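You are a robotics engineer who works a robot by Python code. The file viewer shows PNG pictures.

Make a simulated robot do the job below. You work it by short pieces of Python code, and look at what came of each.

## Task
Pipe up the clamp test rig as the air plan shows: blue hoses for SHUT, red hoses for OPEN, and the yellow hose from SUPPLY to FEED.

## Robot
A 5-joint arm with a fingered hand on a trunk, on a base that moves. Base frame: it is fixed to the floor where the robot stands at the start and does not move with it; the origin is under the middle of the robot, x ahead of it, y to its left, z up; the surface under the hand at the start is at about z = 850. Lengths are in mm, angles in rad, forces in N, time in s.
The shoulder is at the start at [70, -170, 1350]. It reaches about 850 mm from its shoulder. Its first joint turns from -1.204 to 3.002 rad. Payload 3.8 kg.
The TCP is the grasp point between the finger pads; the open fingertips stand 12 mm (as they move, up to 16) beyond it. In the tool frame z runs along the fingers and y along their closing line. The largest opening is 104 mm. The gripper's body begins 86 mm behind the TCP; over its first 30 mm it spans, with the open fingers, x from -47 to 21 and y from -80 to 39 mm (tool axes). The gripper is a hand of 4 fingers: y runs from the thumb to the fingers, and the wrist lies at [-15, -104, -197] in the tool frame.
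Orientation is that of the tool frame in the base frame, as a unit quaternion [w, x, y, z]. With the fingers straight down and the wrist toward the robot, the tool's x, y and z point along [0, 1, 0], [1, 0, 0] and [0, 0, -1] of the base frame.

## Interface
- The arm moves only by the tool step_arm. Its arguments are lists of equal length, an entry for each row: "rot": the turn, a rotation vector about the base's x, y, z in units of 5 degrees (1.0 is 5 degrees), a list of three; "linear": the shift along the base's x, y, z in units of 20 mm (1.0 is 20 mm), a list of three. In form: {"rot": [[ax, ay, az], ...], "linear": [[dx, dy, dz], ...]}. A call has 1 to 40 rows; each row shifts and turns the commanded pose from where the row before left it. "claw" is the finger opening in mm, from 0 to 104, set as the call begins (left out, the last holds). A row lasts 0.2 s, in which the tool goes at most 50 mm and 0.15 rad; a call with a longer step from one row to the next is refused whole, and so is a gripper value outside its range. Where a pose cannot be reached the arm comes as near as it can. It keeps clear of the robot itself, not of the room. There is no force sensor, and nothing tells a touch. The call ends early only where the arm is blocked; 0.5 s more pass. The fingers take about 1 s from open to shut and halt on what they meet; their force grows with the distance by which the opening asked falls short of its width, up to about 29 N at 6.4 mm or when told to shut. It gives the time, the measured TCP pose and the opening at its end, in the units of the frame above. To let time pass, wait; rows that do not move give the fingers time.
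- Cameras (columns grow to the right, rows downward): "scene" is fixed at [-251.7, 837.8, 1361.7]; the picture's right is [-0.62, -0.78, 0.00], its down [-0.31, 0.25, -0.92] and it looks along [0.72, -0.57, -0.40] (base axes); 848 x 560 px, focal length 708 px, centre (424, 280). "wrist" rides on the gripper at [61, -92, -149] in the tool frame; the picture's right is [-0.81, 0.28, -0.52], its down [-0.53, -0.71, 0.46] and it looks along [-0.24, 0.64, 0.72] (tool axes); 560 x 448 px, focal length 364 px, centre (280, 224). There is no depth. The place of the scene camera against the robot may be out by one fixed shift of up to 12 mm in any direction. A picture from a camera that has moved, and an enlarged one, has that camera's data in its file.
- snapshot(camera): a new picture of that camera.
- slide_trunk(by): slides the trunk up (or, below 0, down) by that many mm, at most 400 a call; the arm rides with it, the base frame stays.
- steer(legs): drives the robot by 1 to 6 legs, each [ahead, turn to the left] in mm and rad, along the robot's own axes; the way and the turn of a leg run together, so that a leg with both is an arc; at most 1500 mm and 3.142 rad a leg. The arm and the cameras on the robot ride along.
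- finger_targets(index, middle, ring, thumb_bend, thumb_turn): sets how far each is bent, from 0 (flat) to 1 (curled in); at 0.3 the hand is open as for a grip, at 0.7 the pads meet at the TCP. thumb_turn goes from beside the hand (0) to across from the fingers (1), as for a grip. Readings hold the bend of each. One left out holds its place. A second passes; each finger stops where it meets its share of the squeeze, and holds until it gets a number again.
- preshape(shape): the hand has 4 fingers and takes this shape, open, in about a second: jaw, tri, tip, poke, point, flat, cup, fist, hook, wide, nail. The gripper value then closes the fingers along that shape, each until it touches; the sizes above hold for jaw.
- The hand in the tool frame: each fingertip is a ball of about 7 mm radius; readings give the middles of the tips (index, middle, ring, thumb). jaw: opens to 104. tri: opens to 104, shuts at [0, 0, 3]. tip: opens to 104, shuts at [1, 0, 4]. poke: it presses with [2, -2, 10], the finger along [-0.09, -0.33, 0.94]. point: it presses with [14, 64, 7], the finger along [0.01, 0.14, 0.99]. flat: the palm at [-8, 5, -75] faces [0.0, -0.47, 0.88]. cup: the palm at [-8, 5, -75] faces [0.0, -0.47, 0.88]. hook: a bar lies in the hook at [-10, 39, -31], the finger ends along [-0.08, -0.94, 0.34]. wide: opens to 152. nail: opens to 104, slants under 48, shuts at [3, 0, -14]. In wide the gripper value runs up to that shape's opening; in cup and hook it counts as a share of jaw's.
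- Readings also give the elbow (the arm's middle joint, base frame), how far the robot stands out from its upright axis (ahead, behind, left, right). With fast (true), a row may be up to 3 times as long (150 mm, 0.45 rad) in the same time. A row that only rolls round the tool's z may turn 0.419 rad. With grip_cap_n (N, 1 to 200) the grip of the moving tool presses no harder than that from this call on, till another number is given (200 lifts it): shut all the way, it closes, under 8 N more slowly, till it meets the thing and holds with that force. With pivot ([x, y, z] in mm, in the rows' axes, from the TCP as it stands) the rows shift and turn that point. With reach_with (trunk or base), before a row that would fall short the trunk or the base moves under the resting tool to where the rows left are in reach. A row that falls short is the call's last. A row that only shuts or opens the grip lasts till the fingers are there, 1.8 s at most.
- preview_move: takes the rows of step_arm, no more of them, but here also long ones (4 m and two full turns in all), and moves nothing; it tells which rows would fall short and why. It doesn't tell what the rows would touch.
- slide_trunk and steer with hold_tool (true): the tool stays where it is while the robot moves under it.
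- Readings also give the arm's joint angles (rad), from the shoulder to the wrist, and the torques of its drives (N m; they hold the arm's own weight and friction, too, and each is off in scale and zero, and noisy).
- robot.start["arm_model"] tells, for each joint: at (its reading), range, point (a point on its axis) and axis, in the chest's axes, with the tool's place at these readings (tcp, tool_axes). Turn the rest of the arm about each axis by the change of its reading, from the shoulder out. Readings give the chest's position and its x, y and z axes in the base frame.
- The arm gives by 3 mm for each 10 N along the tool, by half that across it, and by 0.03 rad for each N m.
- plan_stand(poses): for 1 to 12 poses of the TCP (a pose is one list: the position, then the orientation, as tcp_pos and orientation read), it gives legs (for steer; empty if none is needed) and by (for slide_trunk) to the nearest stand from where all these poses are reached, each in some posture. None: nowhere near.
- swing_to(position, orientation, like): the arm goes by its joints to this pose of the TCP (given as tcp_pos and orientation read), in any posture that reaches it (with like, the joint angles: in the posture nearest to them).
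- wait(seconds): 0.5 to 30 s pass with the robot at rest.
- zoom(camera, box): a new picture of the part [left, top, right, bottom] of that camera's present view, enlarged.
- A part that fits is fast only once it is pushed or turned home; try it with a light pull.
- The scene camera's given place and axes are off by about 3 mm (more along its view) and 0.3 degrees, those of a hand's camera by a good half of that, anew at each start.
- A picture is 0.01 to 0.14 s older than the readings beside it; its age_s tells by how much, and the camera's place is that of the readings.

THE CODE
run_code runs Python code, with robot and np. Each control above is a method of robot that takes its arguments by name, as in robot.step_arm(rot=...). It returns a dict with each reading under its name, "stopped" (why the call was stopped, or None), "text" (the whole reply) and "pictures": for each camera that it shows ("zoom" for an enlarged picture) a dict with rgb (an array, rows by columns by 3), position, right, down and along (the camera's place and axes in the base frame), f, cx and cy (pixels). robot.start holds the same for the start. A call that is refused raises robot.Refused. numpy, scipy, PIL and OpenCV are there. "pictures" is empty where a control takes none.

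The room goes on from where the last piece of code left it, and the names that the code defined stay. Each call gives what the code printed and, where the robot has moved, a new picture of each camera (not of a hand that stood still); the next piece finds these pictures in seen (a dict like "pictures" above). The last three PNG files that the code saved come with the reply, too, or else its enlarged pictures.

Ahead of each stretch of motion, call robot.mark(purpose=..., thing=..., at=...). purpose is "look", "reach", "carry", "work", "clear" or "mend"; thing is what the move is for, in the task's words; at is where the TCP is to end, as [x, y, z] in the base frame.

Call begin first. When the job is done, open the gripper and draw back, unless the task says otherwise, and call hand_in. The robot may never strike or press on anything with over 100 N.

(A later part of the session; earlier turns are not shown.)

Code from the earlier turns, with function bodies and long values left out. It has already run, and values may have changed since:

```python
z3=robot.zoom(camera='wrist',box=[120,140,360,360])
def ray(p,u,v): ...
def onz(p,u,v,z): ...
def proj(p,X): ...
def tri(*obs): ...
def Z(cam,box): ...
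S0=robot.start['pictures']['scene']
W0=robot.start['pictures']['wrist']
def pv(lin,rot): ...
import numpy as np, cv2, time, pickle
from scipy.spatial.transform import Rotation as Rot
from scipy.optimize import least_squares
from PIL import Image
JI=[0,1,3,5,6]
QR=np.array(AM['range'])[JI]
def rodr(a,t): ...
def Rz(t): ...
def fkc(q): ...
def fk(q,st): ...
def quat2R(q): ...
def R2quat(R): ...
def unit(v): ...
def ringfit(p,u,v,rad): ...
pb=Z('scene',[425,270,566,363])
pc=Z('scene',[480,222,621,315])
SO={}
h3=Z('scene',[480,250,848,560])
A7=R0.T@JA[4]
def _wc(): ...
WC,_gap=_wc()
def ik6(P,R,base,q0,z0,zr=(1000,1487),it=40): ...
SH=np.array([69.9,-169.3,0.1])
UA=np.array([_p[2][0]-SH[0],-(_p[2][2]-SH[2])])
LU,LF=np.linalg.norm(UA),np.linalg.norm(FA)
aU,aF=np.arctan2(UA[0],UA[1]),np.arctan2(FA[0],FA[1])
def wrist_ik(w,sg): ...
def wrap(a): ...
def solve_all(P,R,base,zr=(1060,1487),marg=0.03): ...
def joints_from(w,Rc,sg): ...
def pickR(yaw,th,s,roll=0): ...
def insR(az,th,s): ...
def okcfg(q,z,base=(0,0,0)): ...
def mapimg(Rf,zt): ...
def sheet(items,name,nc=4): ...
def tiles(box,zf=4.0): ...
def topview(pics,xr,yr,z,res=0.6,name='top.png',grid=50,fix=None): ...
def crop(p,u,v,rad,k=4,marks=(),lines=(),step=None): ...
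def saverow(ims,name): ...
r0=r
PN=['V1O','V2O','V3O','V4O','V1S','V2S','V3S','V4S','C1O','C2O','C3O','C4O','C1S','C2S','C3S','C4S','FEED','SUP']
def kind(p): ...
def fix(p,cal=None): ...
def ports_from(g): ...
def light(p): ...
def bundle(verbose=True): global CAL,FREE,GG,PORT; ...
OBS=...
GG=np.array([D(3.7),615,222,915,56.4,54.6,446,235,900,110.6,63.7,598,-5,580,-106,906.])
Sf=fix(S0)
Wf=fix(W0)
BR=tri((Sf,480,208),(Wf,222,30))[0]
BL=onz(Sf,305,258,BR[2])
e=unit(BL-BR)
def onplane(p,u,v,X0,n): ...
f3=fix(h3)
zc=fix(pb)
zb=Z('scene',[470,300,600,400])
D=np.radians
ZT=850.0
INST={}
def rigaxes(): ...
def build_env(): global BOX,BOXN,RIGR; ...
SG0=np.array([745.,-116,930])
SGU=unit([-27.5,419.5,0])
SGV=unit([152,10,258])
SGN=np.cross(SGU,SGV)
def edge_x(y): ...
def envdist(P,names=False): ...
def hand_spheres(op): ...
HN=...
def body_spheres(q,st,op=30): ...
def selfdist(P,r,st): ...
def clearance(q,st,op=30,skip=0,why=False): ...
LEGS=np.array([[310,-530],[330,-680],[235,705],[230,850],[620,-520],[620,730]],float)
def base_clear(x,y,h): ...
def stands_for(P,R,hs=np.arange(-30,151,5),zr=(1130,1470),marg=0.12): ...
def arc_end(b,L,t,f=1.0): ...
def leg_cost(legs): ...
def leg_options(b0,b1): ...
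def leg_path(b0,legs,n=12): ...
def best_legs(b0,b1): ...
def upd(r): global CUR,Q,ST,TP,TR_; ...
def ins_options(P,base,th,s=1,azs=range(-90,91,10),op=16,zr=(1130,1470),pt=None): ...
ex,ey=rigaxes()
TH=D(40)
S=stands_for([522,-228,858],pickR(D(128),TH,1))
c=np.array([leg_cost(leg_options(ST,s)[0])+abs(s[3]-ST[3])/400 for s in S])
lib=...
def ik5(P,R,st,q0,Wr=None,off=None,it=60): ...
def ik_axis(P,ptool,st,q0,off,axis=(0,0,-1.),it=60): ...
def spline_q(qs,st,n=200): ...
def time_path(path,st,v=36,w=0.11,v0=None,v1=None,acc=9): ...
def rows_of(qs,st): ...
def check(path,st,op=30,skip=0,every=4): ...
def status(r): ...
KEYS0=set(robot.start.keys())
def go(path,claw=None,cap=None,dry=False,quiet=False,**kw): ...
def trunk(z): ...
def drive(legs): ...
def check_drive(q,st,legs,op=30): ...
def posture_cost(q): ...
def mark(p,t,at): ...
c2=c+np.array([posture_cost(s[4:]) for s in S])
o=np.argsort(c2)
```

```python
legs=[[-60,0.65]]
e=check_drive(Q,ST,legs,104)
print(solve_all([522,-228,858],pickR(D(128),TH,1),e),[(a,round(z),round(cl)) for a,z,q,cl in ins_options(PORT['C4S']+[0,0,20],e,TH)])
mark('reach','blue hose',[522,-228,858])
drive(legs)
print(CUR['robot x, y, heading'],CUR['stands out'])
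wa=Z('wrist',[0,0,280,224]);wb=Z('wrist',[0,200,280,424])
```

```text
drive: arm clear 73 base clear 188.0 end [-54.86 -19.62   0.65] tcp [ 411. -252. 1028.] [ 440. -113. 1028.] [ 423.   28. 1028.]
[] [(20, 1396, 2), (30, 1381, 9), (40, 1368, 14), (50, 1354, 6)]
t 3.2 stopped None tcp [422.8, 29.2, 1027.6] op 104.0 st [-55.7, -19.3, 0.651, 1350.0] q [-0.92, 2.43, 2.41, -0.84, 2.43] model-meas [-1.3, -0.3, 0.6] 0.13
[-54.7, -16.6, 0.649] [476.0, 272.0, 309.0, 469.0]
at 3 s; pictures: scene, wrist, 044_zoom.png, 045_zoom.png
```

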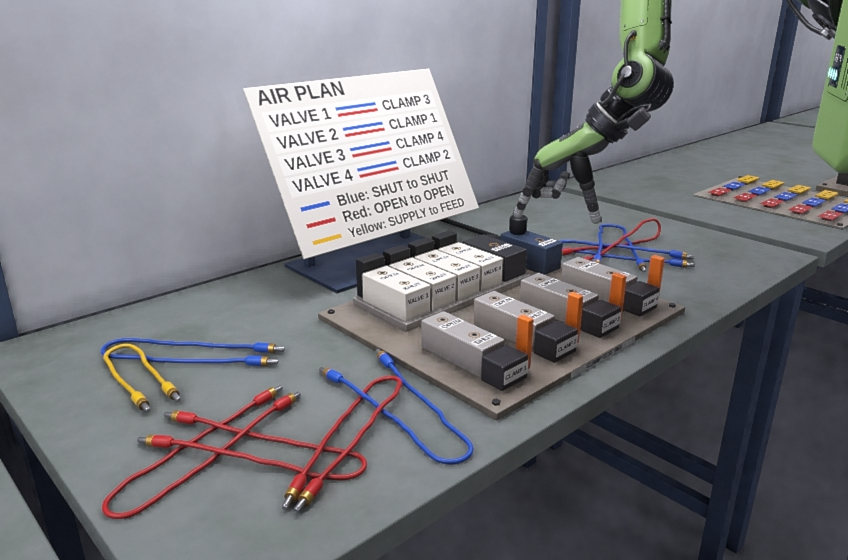

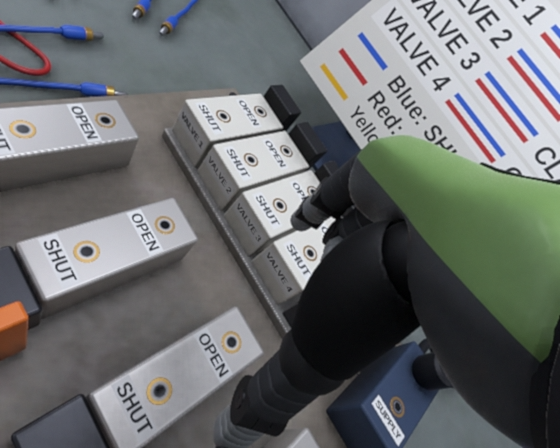

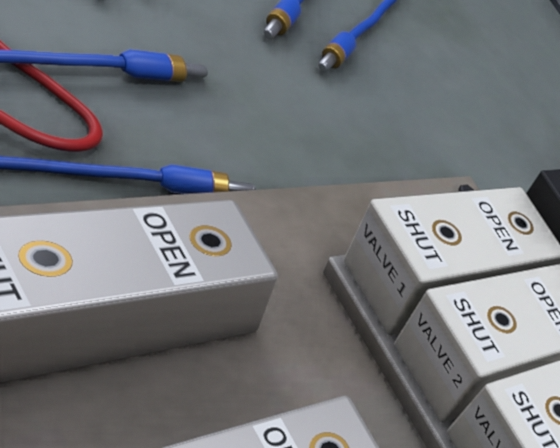

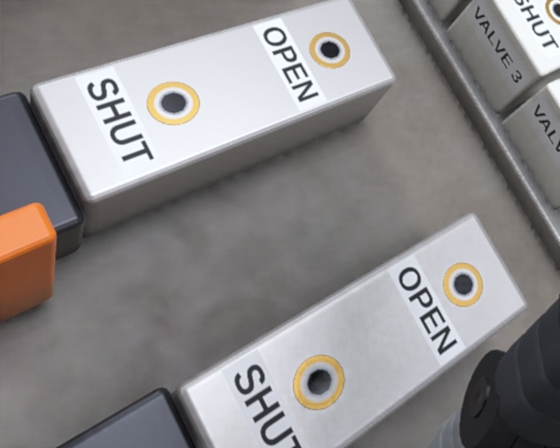

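```python
lib = r'''
from scipy.ndimage import map_coordinates, gaussian_filter
def zoom_at(cam,full,X,mm=60,maxz=6):
    f=fix(full);uv=proj(f,X);dist=(np.array(X)-f['position'])@f['along']
    H,W=(560,848) if cam=='scene' else (448,560)
    if dist<20 or not(0<uv[0]<W and 0<uv[1]<H): return None
    h=min(max(mm*f['f']/dist,H/maxz),H);w=h*W/H
    l=np.clip(uv[0]-w/2,0,W-w);t=np.clip(uv[1]-h/2,0,H-h)
    return Z(cam,[l,t,l+w,t+h])
def brass(im):
    im=im.astype(float);s=im.sum(-1)+30
    b=np.minimum(im[...,0]-im[...,2],2.2*(im[...,1]-im[...,2]))-2.5*np.maximum(0,im[...,1]-im[...,0])
    return np.clip(b/s*3,0,1)
def ring_obs(p,X,search=5.0):
    f=fix(p);B=gaussian_filter(brass(p['rgb']),0.8);an=np.linspace(0,2*np.pi,72,endpoint=False)
    U=np.c_[np.cos(an),np.sin(an),0*an]
    def samp(c,r):
        uv=proj(f,c+U[:,None,:]*np.atleast_1d(r)[None,:,None])-0.5
        return map_coordinates(B,[uv[...,1],uv[...,0]],order=1,cval=0)
    best=(-9,None);X=np.array(X,float)
    for dx in np.arange(-search,search+.1,.7):
        for dy in np.arange(-search,search+.1,.7):
            s=samp(X+[dx,dy,0],[5.0,7.4,9.8]);v=np.minimum(s[:,1]-np.maximum(s[:,0],s[:,2]),0.2).mean()
            if v>best[0]:best=(v,X+[dx,dy,0])
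    c=best[1];rr=np.linspace(5.0,10,41)
    for k in range(3):
        s=samp(c,rr);pk=s.max(1);ok=(pk>max(0.12,0.5*np.percentile(pk,80)))&(s[:,0]<0.5*pk)&(s[:,-1]<0.5*pk)
        if ok.sum()<36: return None
        w=np.clip(s/np.maximum(pk,1e-3)[:,None]-0.35,0,0.4);rm=(w*rr).sum(1)/np.maximum(w.sum(1),1e-6)
        A=np.c_[U[:,:2],np.ones(72)];wt=ok*1.0
        for j in range(4):
            x=np.linalg.lstsq(A*wt[:,None],rm*wt,rcond=None)[0];e=rm-A@x;wt=ok/np.sqrt(1+(e/0.15)**2)
        c=c+[x[0],x[1],0]
    return proj(f,c),c-X,int(ok.sum()),x[2],float(np.median(np.abs(e[ok])))
NV=[0]
def add_view(names=None,search=4.0,keep=True):
    full=robot.snapshot(camera='wrist')['pictures']['wrist'];NV[0]+=1;out={}
    for n in names or PN:
        if n in INST: continue
        f=fix(full);d=unit(PORT[n]-f['position'])
        if d[2]>-0.2: continue
        p=zoom_at('wrist',full,PORT[n],40)
        if p is None: continue
        o=ring_obs(p,PORT[n],search)
        if o and o[4]<0.15 and abs(o[3]-7.4)<0.5:
            out[n]=o[1][:2].round(1).tolist()
            if keep: OBS.append((n,light(p),o[0][0],o[0][1],NV[0],0.15 if o[2]>55 else 0.3))
    print('view',NV[0],out);return out
def blank(): Image.new('RGB',(8,8)).save('n.png')
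'''
open('lib9.py','w').write(lib); exec(lib)
for n in ('V1O','C1S','C3S','SUP'):
    o=ring_obs(SO[n][0],PORT[n],3);print(n,o,SO[n][1:])
add_view(search=12)
bundle();blank()
for z in (1170,1200,1230,1260,1290):
    st=np.r_[ST[:3],z];print(z,ik5(np.array([522,-228,858.]),pickR(D(128),TH,1),st,[-0.85,1.5,1.15,1.0,1.95]))
```

```text
V1O (array([ 74.59, 258.29]), array([ 0.34, -0.17,  0.  ]), 72, np.float64(7.387711298684521), 0.05202943125691917) (74.7797966003418, 258.7375907897949)
C1S (array([296.93, 389.47]), array([ 0.12, -0.19,  0.  ]), 72, np.float64(7.358454247751666), 0.03791131576661799) (296.91122817993164, 389.8652114868164)
C3S (array([549.81, 415.62]), array([ 0.13, -0.36,  0.  ]), 59, np.float64(7.353554195477413), 0.0467130366772075) (549.3, 416.3)
SUP (array([359.18, 108.21]), array([ 0.18, -0.17,  0.  ]), 60, np.float64(7.338084163638909), 0.06798093892427293) (359.1978645324707, 108.4460334777832)
view 1 {'V1O': [-0.2, -1.5], 'V2O': [-0.1, -1.4], 'V1S': [-0.2, -1.4], 'V2S': [-0.1, -1.3], 'V3S': [-0.1, -1.3], 'V4S': [0.0, -1.3], 'C1O': [-0.0, -1.5], 'C2O': [0.0, -1.4], 'C3O': [0.1, -1.4], 'C1S': [-0.1, -1.4], 'C2S': [-0.1, -1.4], 'C3S': [-0.1, -1.4], 'SUP': [0.2, -1.5]}
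cost 4.9 n 42
scene [ 9.74  0.58 -0.53] [0.15, 0.28, -0.02]
wrist [ 0.05 -2.5   1.3 ] [0.16, 0.05, 0.05]
g 3.82 [ 603.3  226.1  924.2   55.9   53.9  438.3  238.1  908.3  109.8   62.9  586.8   -5.2  568.3 -104.5  916.2] {'tipA2': [441.4, -257.8, 857.0], 'sc1': [534.0, -82.2, 914.5], 'sc2': [536.8, -131.2, 915.3]}
1170 (array([-0.81,  1.57,  1.03,  1.24,  2.04]), np.float64(0.06777085795892666), array([-4.79, -4.6 , -5.54]))
1200 (array([-0.83,  1.54,  1.08,  1.1 ,  1.99]), np.float64(0.03158356706846634), array([-2.19, -2.11, -2.51]))
1230 (array([-0.84,  1.5 ,  1.15,  0.95,  1.94]), np.float64(0.01106808170451797), array([0.72, 0.72, 0.84]))
1260 (array([-0.84,  1.45,  1.21,  0.78,  1.88]), np.float64(0.0660081789772735), array([3.77, 4.09, 4.73]))
1290 (array([-0.82,  1.36,  1.28,  0.61,  1.8 ]), np.float64(0.13946266778654834), array([6.07, 8.49, 9.57]))
at 3 s; pictures: n.png
```

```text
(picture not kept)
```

```python
lib = r'''
_q1,_q4=np.meshgrid(np.arange(-1.15,2.4,0.05),np.arange(0.35,2.52,0.05),indexing='ij')
_u=np.stack([np.cos(_q1),0*_q1,np.sin(_q1)],-1);_v0=np.stack([np.sin(_q1),0*_q1,-np.cos(_q1)],-1)
_a=(UA[0]+LF*np.sin(aF+_q4))[...,None];_b=(UA[1]+LF*np.cos(aF+_q4))[...,None]
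from scipy.ndimage import minimum_filter
def solve_all(P,R,base,zr=(1060,1487),marg=0.03):
    P=np.array(P,float);C=Rz(base[2]);Rc=C.T@R;W=C.T@(P-[base[0],base[1],0])+Rc@WC;a7=Rc@A7
    q2=np.arctan2(-a7[1],_v0@a7);q2=(q2+0.5)%np.pi-0.5
    v=_v0*np.cos(q2)[...,None]-np.array([0,1.,0])*np.sin(q2)[...,None]
    o=W-(SH+_a*_u+_b*v);e=np.hypot(o[...,0],o[...,1]);out=[]
    idx=np.argwhere((e==minimum_filter(e,3))&(e<70)&(o[...,2]>zr[0]-60)&(o[...,2]<zr[1]+60))
    for i,j in sorted(map(tuple,idx),key=lambda k:e[k])[:5]:
        n=np.cross(_u[i,j],v[i,j]);m=np.cross(a7,n)
        q=[_q1[i,j],q2[i,j],_q4[i,j],wrap(np.arctan2(_u[i,j]@a7,v[i,j]@a7)-_q4[i,j]),np.arctan2(m@Rc[:,0],n@Rc[:,0])]
        q,z,er=ik6(P,R,base,q,o[i,j,2],it=15)
        if er<1e-3 and zr[0]<=z<=zr[1] and np.all(q>QR[:,0]+marg) and np.all(q<QR[:,1]-marg) and all(np.abs(q-a).max()>0.03 for a,_ in out): out.append((q,z))
    return out
'''
open('lib10.py','w').write(lib); exec(lib)
build_env()
print(solve_all([522,-228,858],pickR(D(128),TH,1),ST))
SF=robot.snapshot(camera='scene')['pictures']['scene']
pe=Z('scene',[232,335,300,380])
X=onz(fix(pe),400,280,857.5);print(X,((X-fix(pe)['position'])@pe['along'])/pe['f'])
```

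```text
[(array([-0.84,  1.51,  1.13,  0.99,  1.95]), np.float64(1222.807495712475))]
[582.47 451.69 857.5 ] 0.1157741434123623
at 3 s; pictures: 065_zoom.png
```

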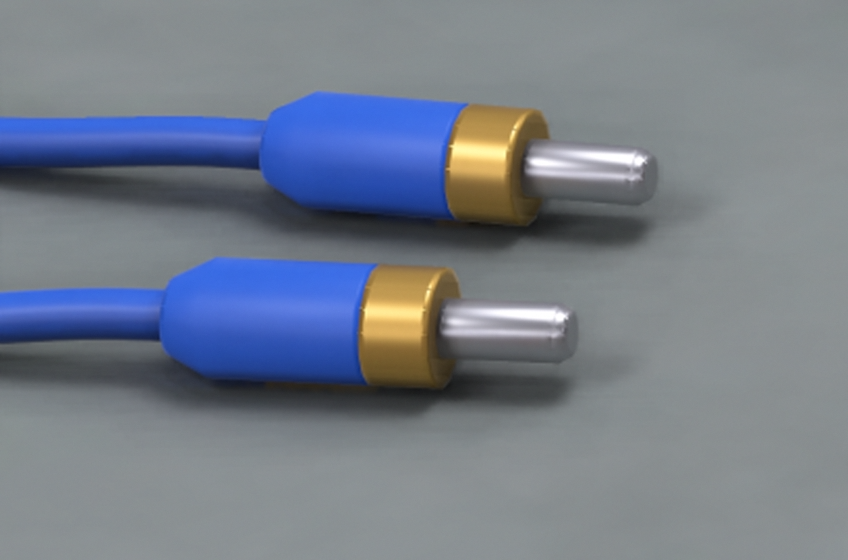

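```python
lib = r'''
PROF=[(0,2.6),(1,3.5),(15,3.5),(15.01,6.5),(15.6,7),(42,7),(48,4.4)]
def colf(im,col):
    im=im.astype(float);R_,G,B=im[...,0],im[...,1],im[...,2];s=R_+G+B+40
    if col=='blue': return np.clip((B-np.maximum(R_,G*0.95))/s*4,0,1)
    if col=='red': return np.clip((R_-1.55*G)/s*4+0.1*(R_>G+25),0,1)
    return np.clip((np.minimum(R_,1.25*G)-B)/255*1.6,0,1)
def contour(X,d,o):
    """edge samples: s, r, radial unit vector, outward 3D direction, kind"""
    v=o-(X-d*24);vp=v-(v@d)*d;e1=unit(vp);e2=np.cross(d,e1);pts=[]
    el=(v@d)/np.linalg.norm(v)
    for sg in (1,-1):
        for s in np.arange(2.5,14,1.5): pts.append((s,3.5,sg*e2,sg*e2,'t'))
        for s in np.arange(16.5,22.5,1.4): pts.append((s,7,sg*e2,sg*e2,'b'))
        for s in np.arange(24.5,41.5,1.5): pts.append((s,7,sg*e2,sg*e2,'c'))
        if abs(el)<0.55:
            for s in (44,46): pts.append((s,7-(s-42)/6*2.6,sg*e2,sg*e2,'c'))
    for a in np.linspace(-1.15,1.15,13):
        u=e1*np.cos(a)+e2*np.sin(a)
        pts.append((23,7,u,d,'m'))
        w=-u if el>0 else u
        if abs(el)>0.25: pts.append((15.3,6.9,w,d,'f'))
        if abs(a)<1.0: pts.append((0.0,2.6,w,d,'e') if abs(el)<0.65 else (0.9,3.5,w,d,'e'))
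    return pts
def hidden(P,o,X,d,sph):
    L=np.linalg.norm(o-P,axis=1);U=(o-P)/L[:,None];t=np.arange(1.0,50,0.7)
    Y=P[:,None]+U[:,None]*t[None,:,None]-X;s=-Y@d;r=np.linalg.norm(Y+s[...,None]*d,axis=2)
    h=(r<np.interp(s,[a for a,b in PROF],[b for a,b in PROF],left=-1,right=-1)-0.3).any(1)
    if sph is not None:
        for c,rad in zip(*sph):
            k=np.clip(((c-P)*U).sum(1),0,L-45);h|=np.linalg.norm(P+U*k[:,None]-c,axis=1)<rad+0.5
    return h
def finger_sph():
    T=np.array(CUR['fingertips']);op=T[0,1]-T[3,1]-14;S=hand_spheres(op);S[0,:3]=T[0];S[1,:3]=T[3]
    S=np.vstack([S[:23],(S[0]+S[2])/2,(S[1]+S[6])/2,(S[2]+S[3])/2,(S[6]+S[7])/2])
    return S[:,:3]@TR_.T+TP,S[:,3]
def fit_plug(pics,X,d,col,prior=None,ranges=(4,3,2,1.2,0.8,0.6),sph=None,name='fit.png',wts=None):
    X=np.array(X,float);d=unit(d);F=[]
    for p in pics:
        f=fix(p);k=f['f']/((X-f['position'])@f['along']);sg=max(0.12*k,0.8)
        im=gaussian_filter(p['rgb'].astype(float),(sg,sg,0));c=colf(im,col);b=brass(im)
        F.append((f,im,c,b))
    for rg in ranges:
        M=[]
        for vi,(f,im,c,b) in enumerate(F):
            o=f['position'];C=contour(X,d,o);P=np.array([X-d*s+r*u for s,r,u,n,kd in C]);hid=hidden(P,o,X,d,sph)
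            k=f['f']/((X-o)@f['along']);ts=np.arange(-rg,rg+.01,0.08);H,W=c.shape
            for (s,r,u,n,kd),Pi,hd in zip(C,P,hid):
                if hd: continue
                uv=proj(f,Pi)
                tan=d if kd in 'tbc' else np.cross(d,u);tv=proj(f,Pi+tan*.5)-uv
                if np.linalg.norm(tv)<0.08*k: continue
                nv=unit([tv[1],-tv[0]])
                if nv@(proj(f,Pi+n*.5)-uv)<0:nv=-nv
                if not(rg*k+3<uv[0]<W-rg*k-3 and rg*k+3<uv[1]<H-rg*k-3): continue
                dl=0.25 if rg<1.5 else 0.5
                def g(A,sh): q=uv-0.5+nv*((ts+sh)*k)[:,None];return map_coordinates(A,[q[:,1],q[:,0]],order=1)
                if kd=='c' or (kd=='m' and col!='yellow'): v=g(c,-dl)-g(c,dl);thr=0.12
                elif kd in 'bf': v=g(b,-dl)-g(b,dl);thr=0.1
                else:
                    if rg>1.5 and kd=='t':continue
                    if rg>2.5 and kd=='e':continue
                    v=np.sqrt(sum((g(im[...,j],-dl)-g(im[...,j],dl))**2 for j in range(3)))/200;thr=0.07
                i=np.argmax(v*np.exp(-0.5*(ts/rg/1.1)**2))
                if v[i]<thr or i in(0,len(ts)-1):continue
                w=np.clip(v-0.6*v[i],0,None)*(np.abs(ts-ts[i])<0.45);t=(w*ts).sum()/w.sum()
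                M.append((f,s,r,u,nv,uv+nv*t*k,k,{'t':0.6,'e':0.5,'f':0.6}.get(kd,1.0)*(wts[vi] if wts else 1)))
        e1=unit(np.cross(d,[0.3,0.5,0.81]));e2=np.cross(d,e1);C0=X-d*25
        def un(x): dd=unit(d+e1*x[3]/20+e2*x[4]/20);return C0+x[:3]+dd*25,dd
        def res(x):
            XX,dd=un(x);r_=[((proj(f,XX-dd*s+r*unit(u-(u@dd)*dd))-t)@nv)/k*w/0.25 for f,s,r,u,nv,t,k,w in M]
            return np.array(r_)
        def rob(x):
            r_=res(x);sc=max(rg*1.2,0.8);r_=np.sign(r_)*sc*np.sqrt(np.log1p((r_/sc)**2))
            return np.r_[r_,x/8,prior(*un(x)) if prior else []]
        x=least_squares(rob,np.zeros(5),max_nfev=8).x;er=res(x)*0.25;X,d=un(x)
    ims=[]
    for f,im,c,b in F:
        o=f['position'];k=f['f']/((X-o)@f['along']);uv=proj(f,X-d*22);rad=33*k;kk=150/rad
        a=crop(f,uv[0],uv[1],rad,kk);C=contour(X,d,o);P=np.array([X-d*s+r*u for s,r,u,n,kd in C])
        for q in proj(f,P[~hidden(P,o,X,d,sph)]): cv2.circle(a,tuple(int(round(t)) for t in (q-uv+rad)*kk-0.5),1,(0,255,0),-1)
        ims.append(a)
    if name: saverow(ims,name)
    print('fit n',[sum(m[0] is f[0] for m in M) for f in F],'med err',round(float(np.median(np.abs(er))),2),'tip',X.round(1).tolist(),'yaw',round(np.degrees(np.arctan2(d[1],d[0])),1),'pitch',round(np.degrees(np.arcsin(d[2])),1))
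    return X,d
def flat(z=857.0,sz=0.5,sp=0.03): return lambda X,d:[((X-d*28)[2]-z)/sz*3,d[2]/sp*3]
def ydir(y,p=0): return np.array([np.cos(D(y))*np.cos(D(p)),np.sin(D(y))*np.cos(D(p)),np.sin(D(p))])
'''
open('lib11.py','w').write(lib); exec(lib)
f=fix(pe);X=onz(f,571,333,857);d=X-onz(f,172,316,857)
X,d=fit_plug([pe],X,d,'blue',flat())
# A1 in the start pictures
pz=z3['pictures']['zoom'];f=fix(pz);X=onz(f,140,210,859);d=X-onz(f,234,206,859)
XA,dA=fit_plug([pz,pc],X,d,'blue',flat(858,3,0.1),name='fit2.png')
X=onz(f,131,142,857);d=X-onz(f,213,183,857)
XR2,dR2=fit_plug([pz],X,d,'red',flat(),name='fit3.png')
```

```text
fit n [77] med err 0.05 tip [559.6, 441.6, 857.0] yaw -133.7 pitch 0.1
fit n [63, 39] med err 0.07 tip [508.1, -199.3, 856.0] yaw 124.1 pitch -5.9
fit n [55] med err 0.1 tip [539.4, -177.4, 857.0] yaw 93.7 pitch -0.0
at 3 s; pictures: fit.png, fit2.png, fit3.png
```

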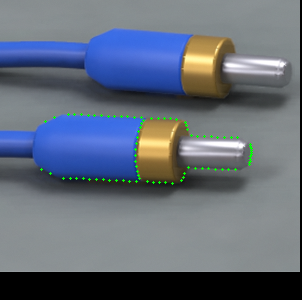

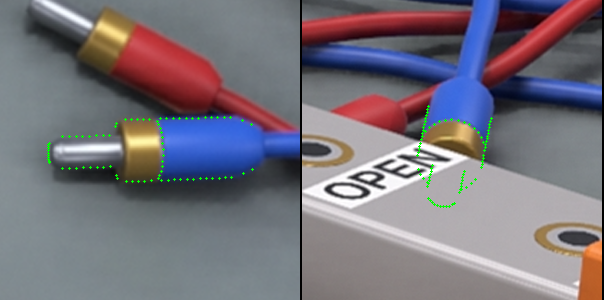

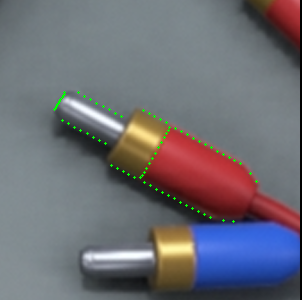

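```python
lib = r'''
PIN=np.array([0.5,0,3.3])   # pinch point in the tool frame
def grasp_pose(X,d,s=30,th=None,sgn=1):
    th=TH if th is None else th
    R=pickR(np.arctan2(d[1],d[0]),th-np.arcsin(d[2])*-1,sgn)
    return X-d*s,R
'''
open('lib12.py','w').write(lib); exec(lib)
G,R=grasp_pose(XA,dA);print(G,R.T@dA)
sol=solve_all(G-R@PIN,R,ST);print(sol)
qg,zg=sol[0];st=np.r_[ST[:3],zg]
H=G+dA*24+[0,0,42]
qh,e,er=ik5(H,R,st,qg,off=PIN);print(qh,e,er,clearance(qh,st,22,0,True),clearance(qg,st,22,2,True))
path=spline_q([Q,qh],ST);check(path,ST,60);go(path,dry=True)
```

```text
[ 524.83 -224.05  859.11] [0.77 0.   0.64]
[(array([-0.85,  1.48,  1.21,  0.79,  1.91]), np.float64(1257.7792329324632))]
[-0.84  1.54  1.18  0.99  1.98] 0.08536945929076505 [-5.78 -5.81 -6.53] (41.2, 'itip', 'table', 'self', 258, 'ua') (14.4, 'idip', 'table', 'self', 257, 'ua')
path: min clear (52.3, 'itip', 'knob') at 0.72 self 173 z 993.0 1028.0 len 304.0
18 rows; every row is in reach
at 3 s; pictures: scene, wrist
```

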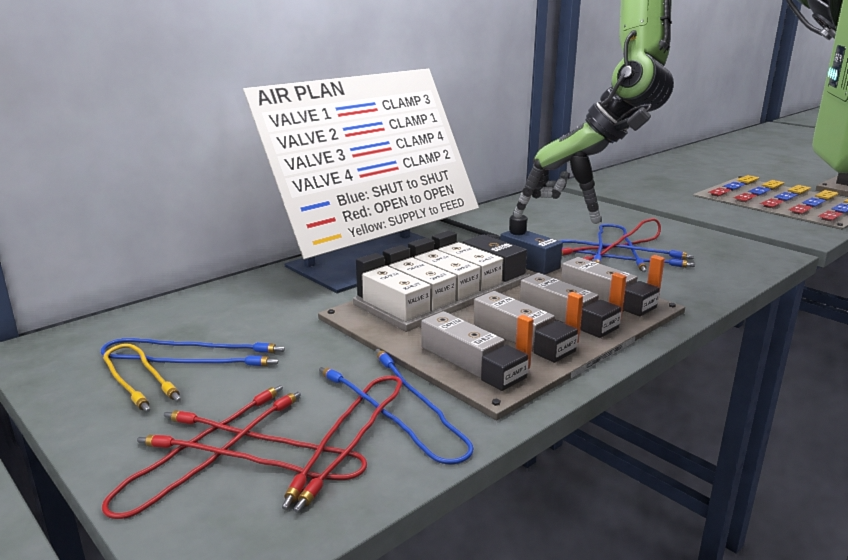

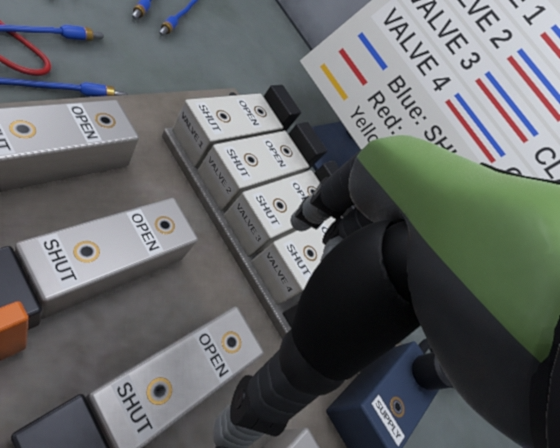

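```python
H=G+dA*24;H[2]=859.5
qh,e,er=ik5(H,R,st,qg,off=PIN);print(qh,e,er)
path=spline_q([Q,qh],ST);cl=check(path,ST,60)
if cl[0]>25:
    mark('reach','blue hose',G)
    go(path,claw=23)
    trunk(zg+40)
    print(CUR['fingertips'])
    WF=robot.snapshot(camera='wrist')['pictures']['wrist']
    pw=zoom_at('wrist',WF,G,110)
```

```text
[-0.86  1.49  1.27  0.78  1.92] 0.02503365349557057 [-1.47 -1.59 -1.74]
path: min clear (35.5, 'itip', 'SUPb') at 0.86 self 173 z 954.0 1028.0 len 304.0
t 6.9 stopped None tcp [513.5, -206.2, 953.1] op 24.3 st [-55.0, -17.6, 0.651, 1350.4] q [-0.86, 1.49, 1.27, 0.78, 1.92] model-meas [0.8, 1.2, 2.0] 0.14
   joints allow a turn about the tool's z of : [0.0, 0.0]
   rows 16 end err [-0.7, -0.3, -0.4] [0.0, 0.04, -0.03]
t 8.1 stopped None tcp [512.9, -206.6, 900.9] op 24.3 st [-54.4, -18.1, 0.651, 1299.0] q [-0.86, 1.49, 1.27, 0.77, 1.91] model-meas [1.2, 0.9, 1.6] 0.13
[[0.2, 18.5, 4.3], [-9.0, -3.4, -47.0], [-24.5, -6.7, -56.4], [-0.4, -20.4, 3.4]]
at 8 s; pictures: scene, wrist, 071_zoom.png
```

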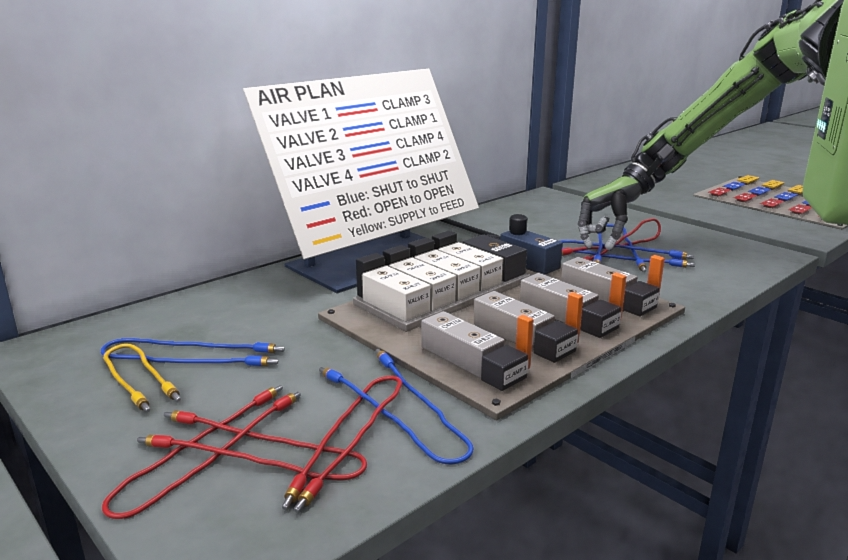

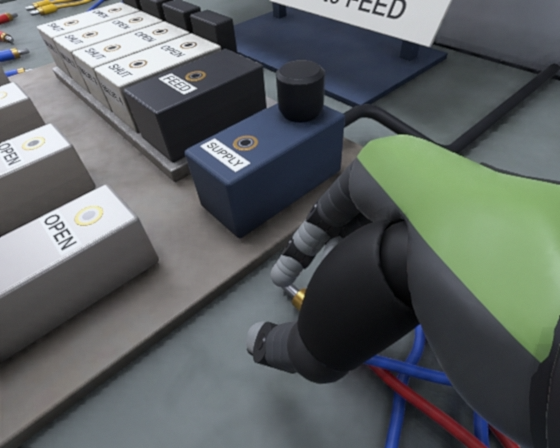

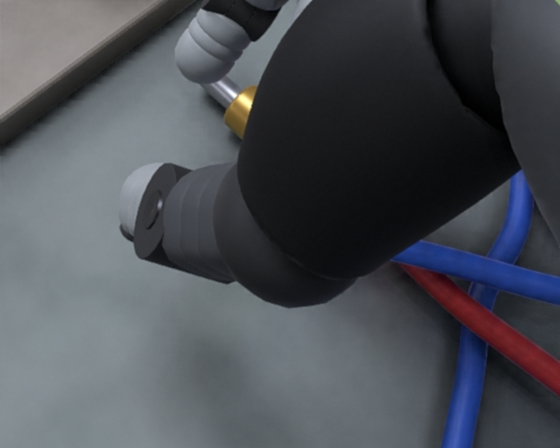

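```python
add_view();bundle();build_env()
f=fix(pz)
X=onz(f,185,391,857);d=X-onz(f,277,353,857);XA2,dA2=fit_plug([pz,c_:=Z('scene',[620,245,680,285])],X,d,'blue',None,name='fit2.png');print('A2 centre',XA2-28*dA2)
XA,dA=fit_plug([pz,pc],XA,dA,'blue',flat(858,3,0.1),name=None)
SF=robot.snapshot(camera='scene')['pictures']['scene']
T=np.array(CUR['fingertips'])@TR_.T+TP
ps=zoom_at('scene',SF,TP,70);pw=zoom_at('wrist',WF,TP,70)
ims=[]
for p in (ps,pw):
    f=fix(p);k=f['f']/((TP-f['position'])@f['along']);uv=proj(f,TP)
    ims.append(crop(f,uv[0],uv[1],34*k,200/(34*k),[tuple(proj(f,t))+(7*f['f']/((t-f['position'])@f['along']),) for t in T[[0,3]]]))
saverow(ims,'c.png')
```

```text
view 2 {'V1O': [-1.3, -2.9], 'V2O': [-1.2, -2.0], 'V3O': [-1.1, -1.3], 'V4O': [-1.0, -0.7], 'V1S': [-0.9, -2.5], 'V2S': [-0.8, -1.7], 'V3S': [-0.7, -1.1], 'V4S': [-0.6, -0.4], 'C3O': [-0.1, 0.1], 'C4O': [-0.1, 0.6], 'FEED': [-0.7, 0.0], 'SUP': [-0.4, 0.7]}
cost 5.7 n 54
scene [12.49  0.42  0.79] [0.15, 0.19, -0.05]
wrist [-0.53 -2.32  0.8 ] [0.26, -0.0, -0.01]
g 3.92 [ 601.4  226.2  925.    55.8   53.8  436.9  237.8  909.1  109.5   62.7  585.3   -4.4  567.1 -103.5  917. ] {'tipA2': [440.8, -256.7, 857.9], 'sc1': [532.8, -81.4, 915.3], 'sc2': [535.7, -130.2, 916.1]}
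fit n [76, 73] med err 0.1 tip [439.8, -255.8, 857.4] yaw 137.6 pitch -3.1
A2 centre [ 460.42 -274.67  858.91]
fit n [63, 38] med err 0.08 tip [507.2, -198.3, 856.9] yaw 124.2 pitch -6.0
at 8 s; pictures: fit2.png, c.png
```

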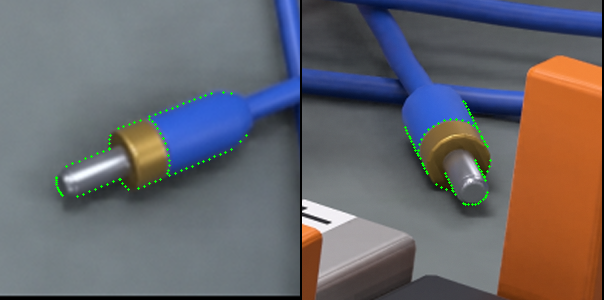

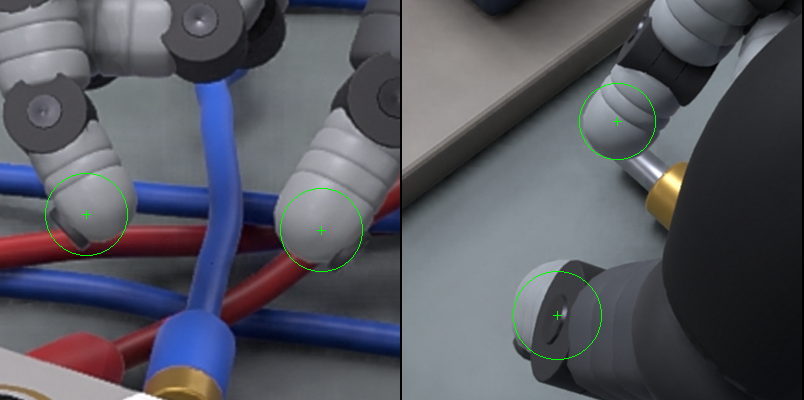

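```python
ZT=851.0;PIN=np.array([0.2,0,3.7])
lib = r'''
def pinpos(): return TP+TR_@PIN
def mpin(q=None,st=None):
    t,R,_,_=fk(Q if q is None else q,ST if st is None else st);return t+R@PIN
def line_path(dps,R=None,Wr=None,n=8,q0=None,st=None):
    """pinch point through the offsets dps (from where it stands); orientation blends to R as near as the arm can"""
    q=Q.copy() if q0 is None else q0.copy();st=ST if st is None else st
    R0_=fk(q,st)[1];P0=mpin(q,st);pts=[np.zeros(3)]+[np.array(a,float) for a in dps];out=[q]
    rv=np.zeros(3) if R is None else Rot.from_matrix(R@(TR_ if q0 is None else R0_).T).as_rotvec();N=len(dps)*n;k=0
    for a,b in zip(pts[:-1],pts[1:]):
        for f in np.linspace(0,1,n+1)[1:]:
            k+=1;q,e,er=ik5(P0+a+(b-a)*f,Rot.from_rotvec(rv*k/N).as_matrix()@R0_,st,q,Wr,PIN);out.append(q)
    if e>0.5 or np.abs(er).max()>2: print('line_path: end off by',round(e,1),er.round(1))
    return np.array(out)
'''
open('lib13.py','w').write(lib); exec(lib)
XR2,dR2=fit_plug([pz],XR2,dR2,'red',flat(858),name=None)
G,R=grasp_pose(XA,dA);yv=R[:,1]
def dplug(P,X,d): s=np.clip((X-P)@d,0,48);return round(s,1),round(float(np.linalg.norm((P-(X-d*s))[:2])),1)
print('index vs R2',dplug(T[0],XR2,dR2),'vs A1',dplug(T[0],XA,dA),'thumb vs A1',dplug(T[3],XA,dA),pinpos(),G)
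dz=860.3-pinpos()[2];print(dz)
```

```text
fit n [61] med err 0.1 tip [538.5, -176.4, 857.8] yaw 93.5 pitch -0.3
index vs R2 (np.float64(16.6), 13.3) vs A1 (np.float64(11.0), 18.8) thumb vs A1 (np.float64(13.3), 20.9) [ 511.5  -204.72  898.03] [ 524.01 -222.94  860.01]
-37.726579133711766
at 8 s; pictures: none, as the robot has not moved
```

```python
dh=unit([dA[0],dA[1],0])
S1=G+dh*27-yv*1.8;S1[2]=pinpos()[2]
mark('reach','blue hose',G)
go(line_path([S1-pinpos()]),quiet=True)
trunk(ST[3]+860.3-pinpos()[2])
G2=G-yv*1.5;G2[2]=860.2
go(line_path([G2-pinpos()],R),v=10,acc=5)
print(pinpos(),G2,TR_.T@dA)
WF=robot.snapshot(camera='wrist')['pictures']['wrist'];pw=zoom_at('wrist',WF,G,100)
XA_,dA_=fit_plug([pw],XA,dA,'blue',flat(859.8,1,0.2),sph=finger_sph())
```

```text
t 9.8 stopped None tcp [508.4, -202.5, 862.6] op 23.6 st [-55.5, -18.3, 0.651, 1257.2] q [-0.86, 1.49, 1.28, 0.78, 1.92] model-meas [0.8, -0.1, -0.9] 0.12
t 11.4 stopped None tcp [525.4, -226.3, 862.4] op 24.3 st [-55.5, -18.4, 0.651, 1257.1] q [-0.85, 1.48, 1.21, 0.8, 1.9] model-meas [-0.9, 0.9, -0.2] 0.09
   joints allow a turn about the tool's z of : [0.0, 0.0]
   rows 5 end err [1.3, -0.7, -0.7] [0.18, -0.02, 0.15]
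[ 524.12 -224.43  859.47] [ 522.77 -223.78  860.2 ] [0.76 0.01 0.65]
fit n [10] med err 0.17 tip [499.4, -205.8, 859.8] yaw 147.3 pitch 0.1
at 11 s; pictures: scene, wrist, fit.png
```

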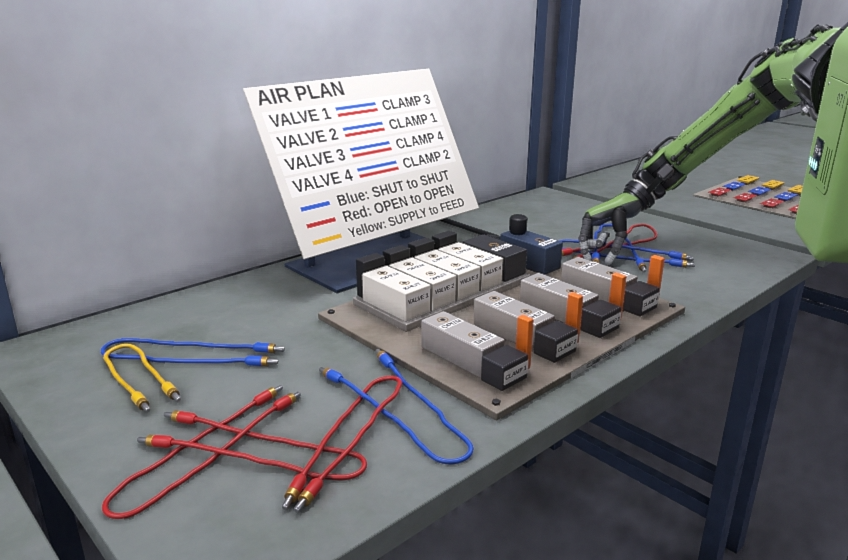

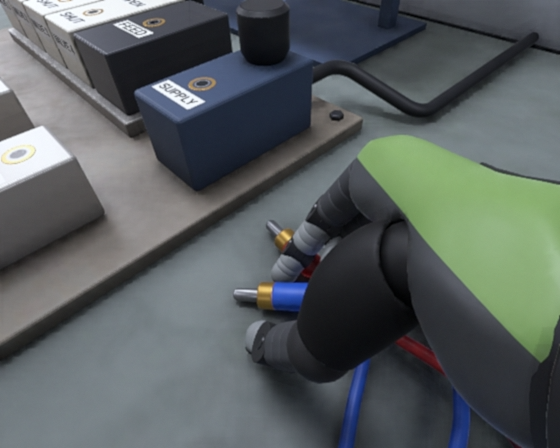

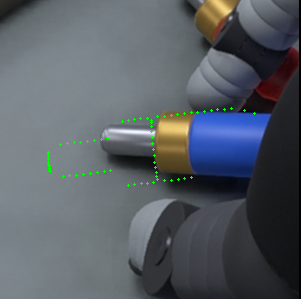

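```python
f=fix(WF);X=onz(f,235,295,858);d=onz(f,235,295,858)-onz(f,300,296,859)
SF=robot.snapshot(camera='scene')['pictures']['scene'];ps=zoom_at('scene',SF,G,100)
XA_,dA_=fit_plug([pw],X,d,'blue',flat(859.5,1,0.1),sph=finger_sph())
print(TR_.T@(XA_-pinpos()),TR_.T@dA_,(XA_-pinpos())@dA_)
Image.fromarray(ps['rgb']).save('s.png')
```

```text
fit n [55] med err 0.14 tip [511.3, -205.8, 857.0] yaw 134.0 pitch -5.0
[17.23  0.03 14.86] [ 0.76 -0.16  0.63] 22.445080647120594
at 11 s; pictures: fit.png, s.png
```

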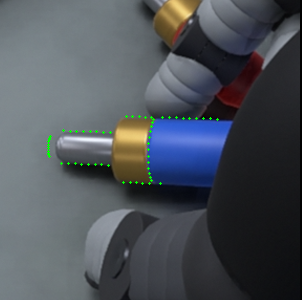

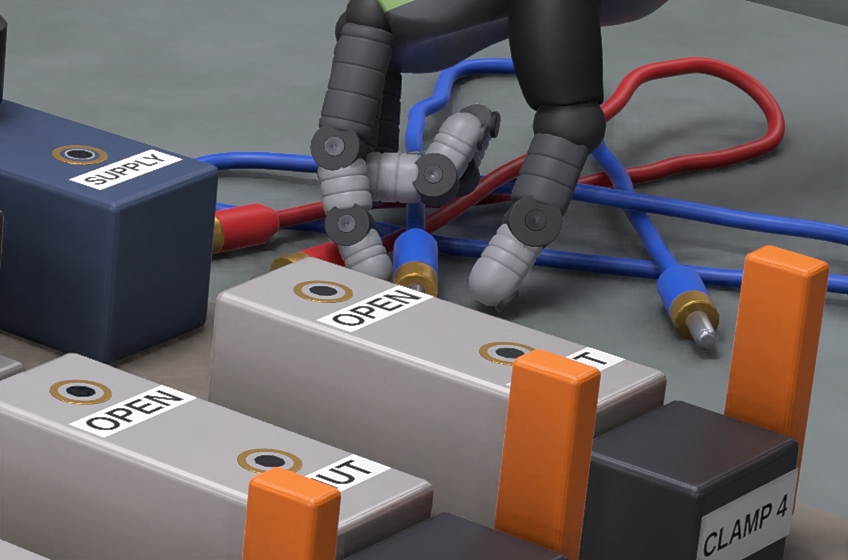

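```python
XA_,dA_=fit_plug([pw,ps],XA_-dA_*1.5,dA_,'blue',None,sph=finger_sph(),name=None)
print(TR_.T@(XA_-pinpos()),TR_.T@dA_,(XA_-pinpos())@dA_)
dh=unit([dA_[0],dA_[1],0])
go(line_path([-dh*11+[0,0,0.6]]),v=6,acc=4)
WF=robot.snapshot(camera='wrist')['pictures']['wrist'];pw=zoom_at('wrist',WF,pinpos(),100);ps=zoom_at('scene',SF,G,100)
XA_,dA_=fit_plug([pw,ps],XA_-dh*2,dA_,'blue',None,sph=finger_sph())
print(TR_.T@(XA_-pinpos()),TR_.T@dA_,(XA_-pinpos())@dA_)
```

```text
fit n [61, 46] med err 0.12 tip [513.4, -205.7, 854.0] yaw 129.5 pitch -13.1
[14.58  1.78 16.73] [ 0.67 -0.08  0.74] 21.968523936979093
t 12.6 stopped None tcp [531.3, -234.3, 863.1] op 20.8 st [-55.5, -18.4, 0.651, 1257.1] q [-0.85, 1.48, 1.18, 0.8, 1.9] model-meas [-0.4, -0.1, -0.8] 0.08
   joints allow a turn about the tool's z of : [0.0, 0.0]
   rows 3 end err [-1.0, 0.5, 0.0] [0.01, -0.11, -0.04]
fit n [73, 52] med err 0.13 tip [512.3, -211.0, 855.4] yaw 135.1 pitch -12.9
[20.55 -2.89 19.18] [ 0.67 -0.19  0.71] 28.082746353408915
at 13 s; pictures: scene, wrist, fit.png
```

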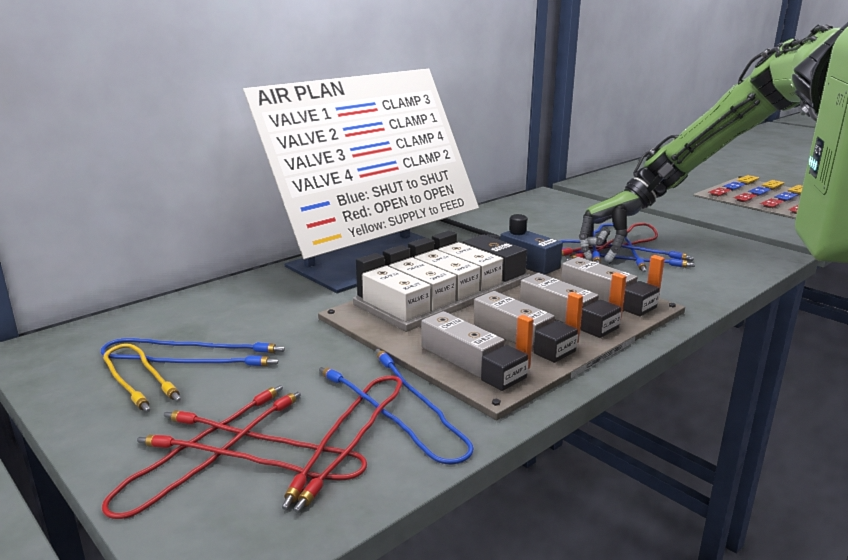

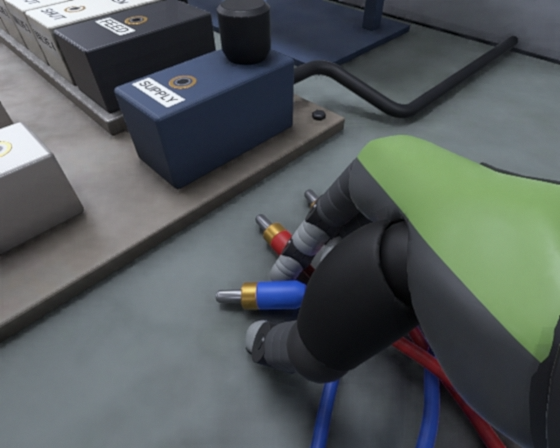

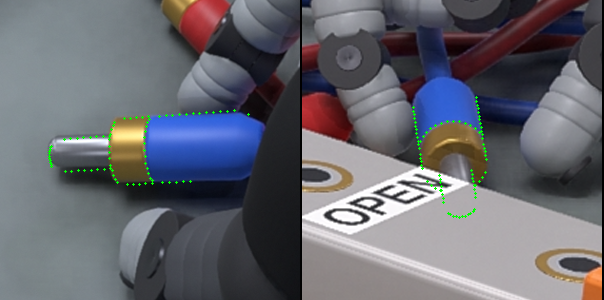

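```python
lib = r'''
def grip(claw,cap=None,n=1):
    a=dict(rot=[[0,0,0]]*n,linear=[[0,0,0]]*n,claw=float(claw))
    if cap is not None:a['grip_cap_n']=float(cap)
    r=upd(robot.step_arm(**a));print('grip',r['opening'],r['fingertips'][0],r['fingertips'][3],'tcp',TP.round(1).tolist(),r['stopped'])
def snap():
    global WF,SF
    WF=robot.snapshot(camera='wrist')['pictures']['wrist'];SF=robot.snapshot(camera='scene')['pictures']['scene']
def inhand(col,tipT=None,dT=None,scene=True,name='fit.png',ranges=(4,3,2,1.2,0.8,0.6),wts=None):
    """fit the held plug; keeps HT (tip) and HD (axis) in the tool frame"""
    global HT,HD
    tipT=HT if tipT is None else np.array(tipT,float);dT=HD if dT is None else unit(dT)
    snap();X=TP+TR_@tipT;d=TR_@dT;c=X-d*22
    pics=[zoom_at('wrist',WF,c,85)]+([zoom_at('scene',SF,c,90)] if scene else []);pics=[p for p in pics if p is not None]
    T=np.array(CUR['fingertips']);mid=TP+TR_@((T[0]+T[3])/2);cl=TR_@unit(T[0]-T[3])
    def prior(X,d):
        v=mid-X;v=v-(v@d)*d;return list(v/1.5)+[(d@cl)/0.06]
    X,d=fit_plug(pics,X,d,col,prior,ranges,finger_sph(),name,wts)
    HT=TR_.T@(X-TP);HD=TR_.T@d;v=TR_.T@(mid-X);s=-v@HD
    print('in hand: tip',HT.round(1).tolist(),'theta',round(np.degrees(np.arctan2(HD[2],abs(HD[0]))),1),'side',round(np.degrees(np.arcsin(HD[1])),1),'s',round(s,1),'off',(v+s*HD).round(1).tolist())
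    return X,d
'''
open('lib14.py','w').write(lib); exec(lib)
grip(0)
mark('carry','blue hose',PORT['C4S']+[0,0,15])
trunk(ST[3]+60)
inhand('blue',TR_.T@(XA_+[0,0,60]-TP),unit([0.69,-0.05,0.72]))
```

```text
grip 10.6 [0.8, 11.0, 3.7] [0.5, -12.4, 2.1] tcp [531.4, -234.5, 862.9] None
t 16.1 stopped None tcp [530.8, -235.8, 923.2] op 12.5 st [-54.3, -17.7, 0.651, 1317.8] q [-0.85, 1.48, 1.18, 0.8, 1.9] model-meas [1.3, 1.8, -0.6] 0.07
fit n [40, 56] med err 0.11 tip [508.8, -211.6, 918.6] yaw 132.7 pitch -6.3
in hand: tip [24.4, -5.0, 21.6] theta 39.7 side -9.1 s 30.0 off [-0.2, -0.1, 0.2]
at 16 s; pictures: scene, wrist, fit.png
```

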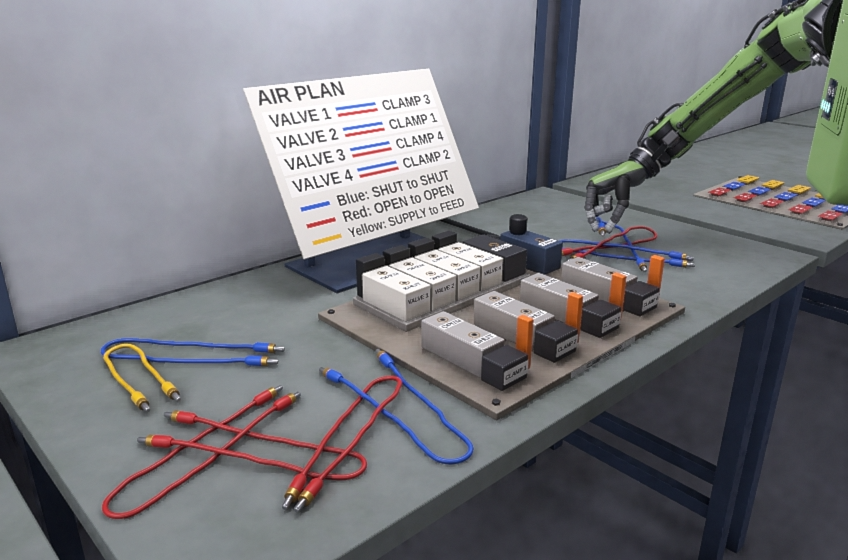

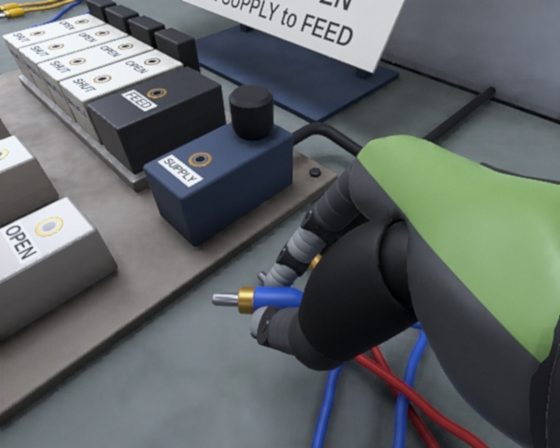

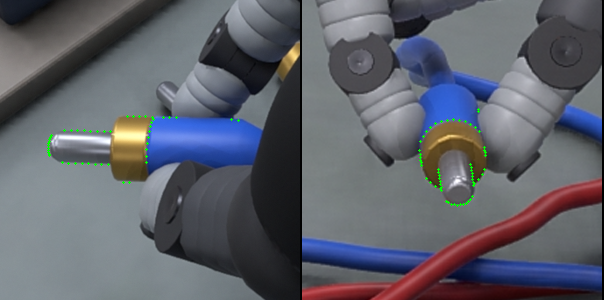

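```python
trunk(1470)
def look(box,name='s.png'):
    p=Z('scene',box);Image.fromarray(p['rgb']).save(name);return p
p=look([490,100,760,290])
```

```text
t 18.8 stopped None tcp [531.4, -235.0, 1074.1] op 12.5 st [-54.9, -18.8, 0.651, 1468.6] q [-0.85, 1.48, 1.18, 0.81, 1.9] model-meas [0.0, -0.2, 0.0] 0.09
at 20 s; pictures: scene, wrist, s.png
```

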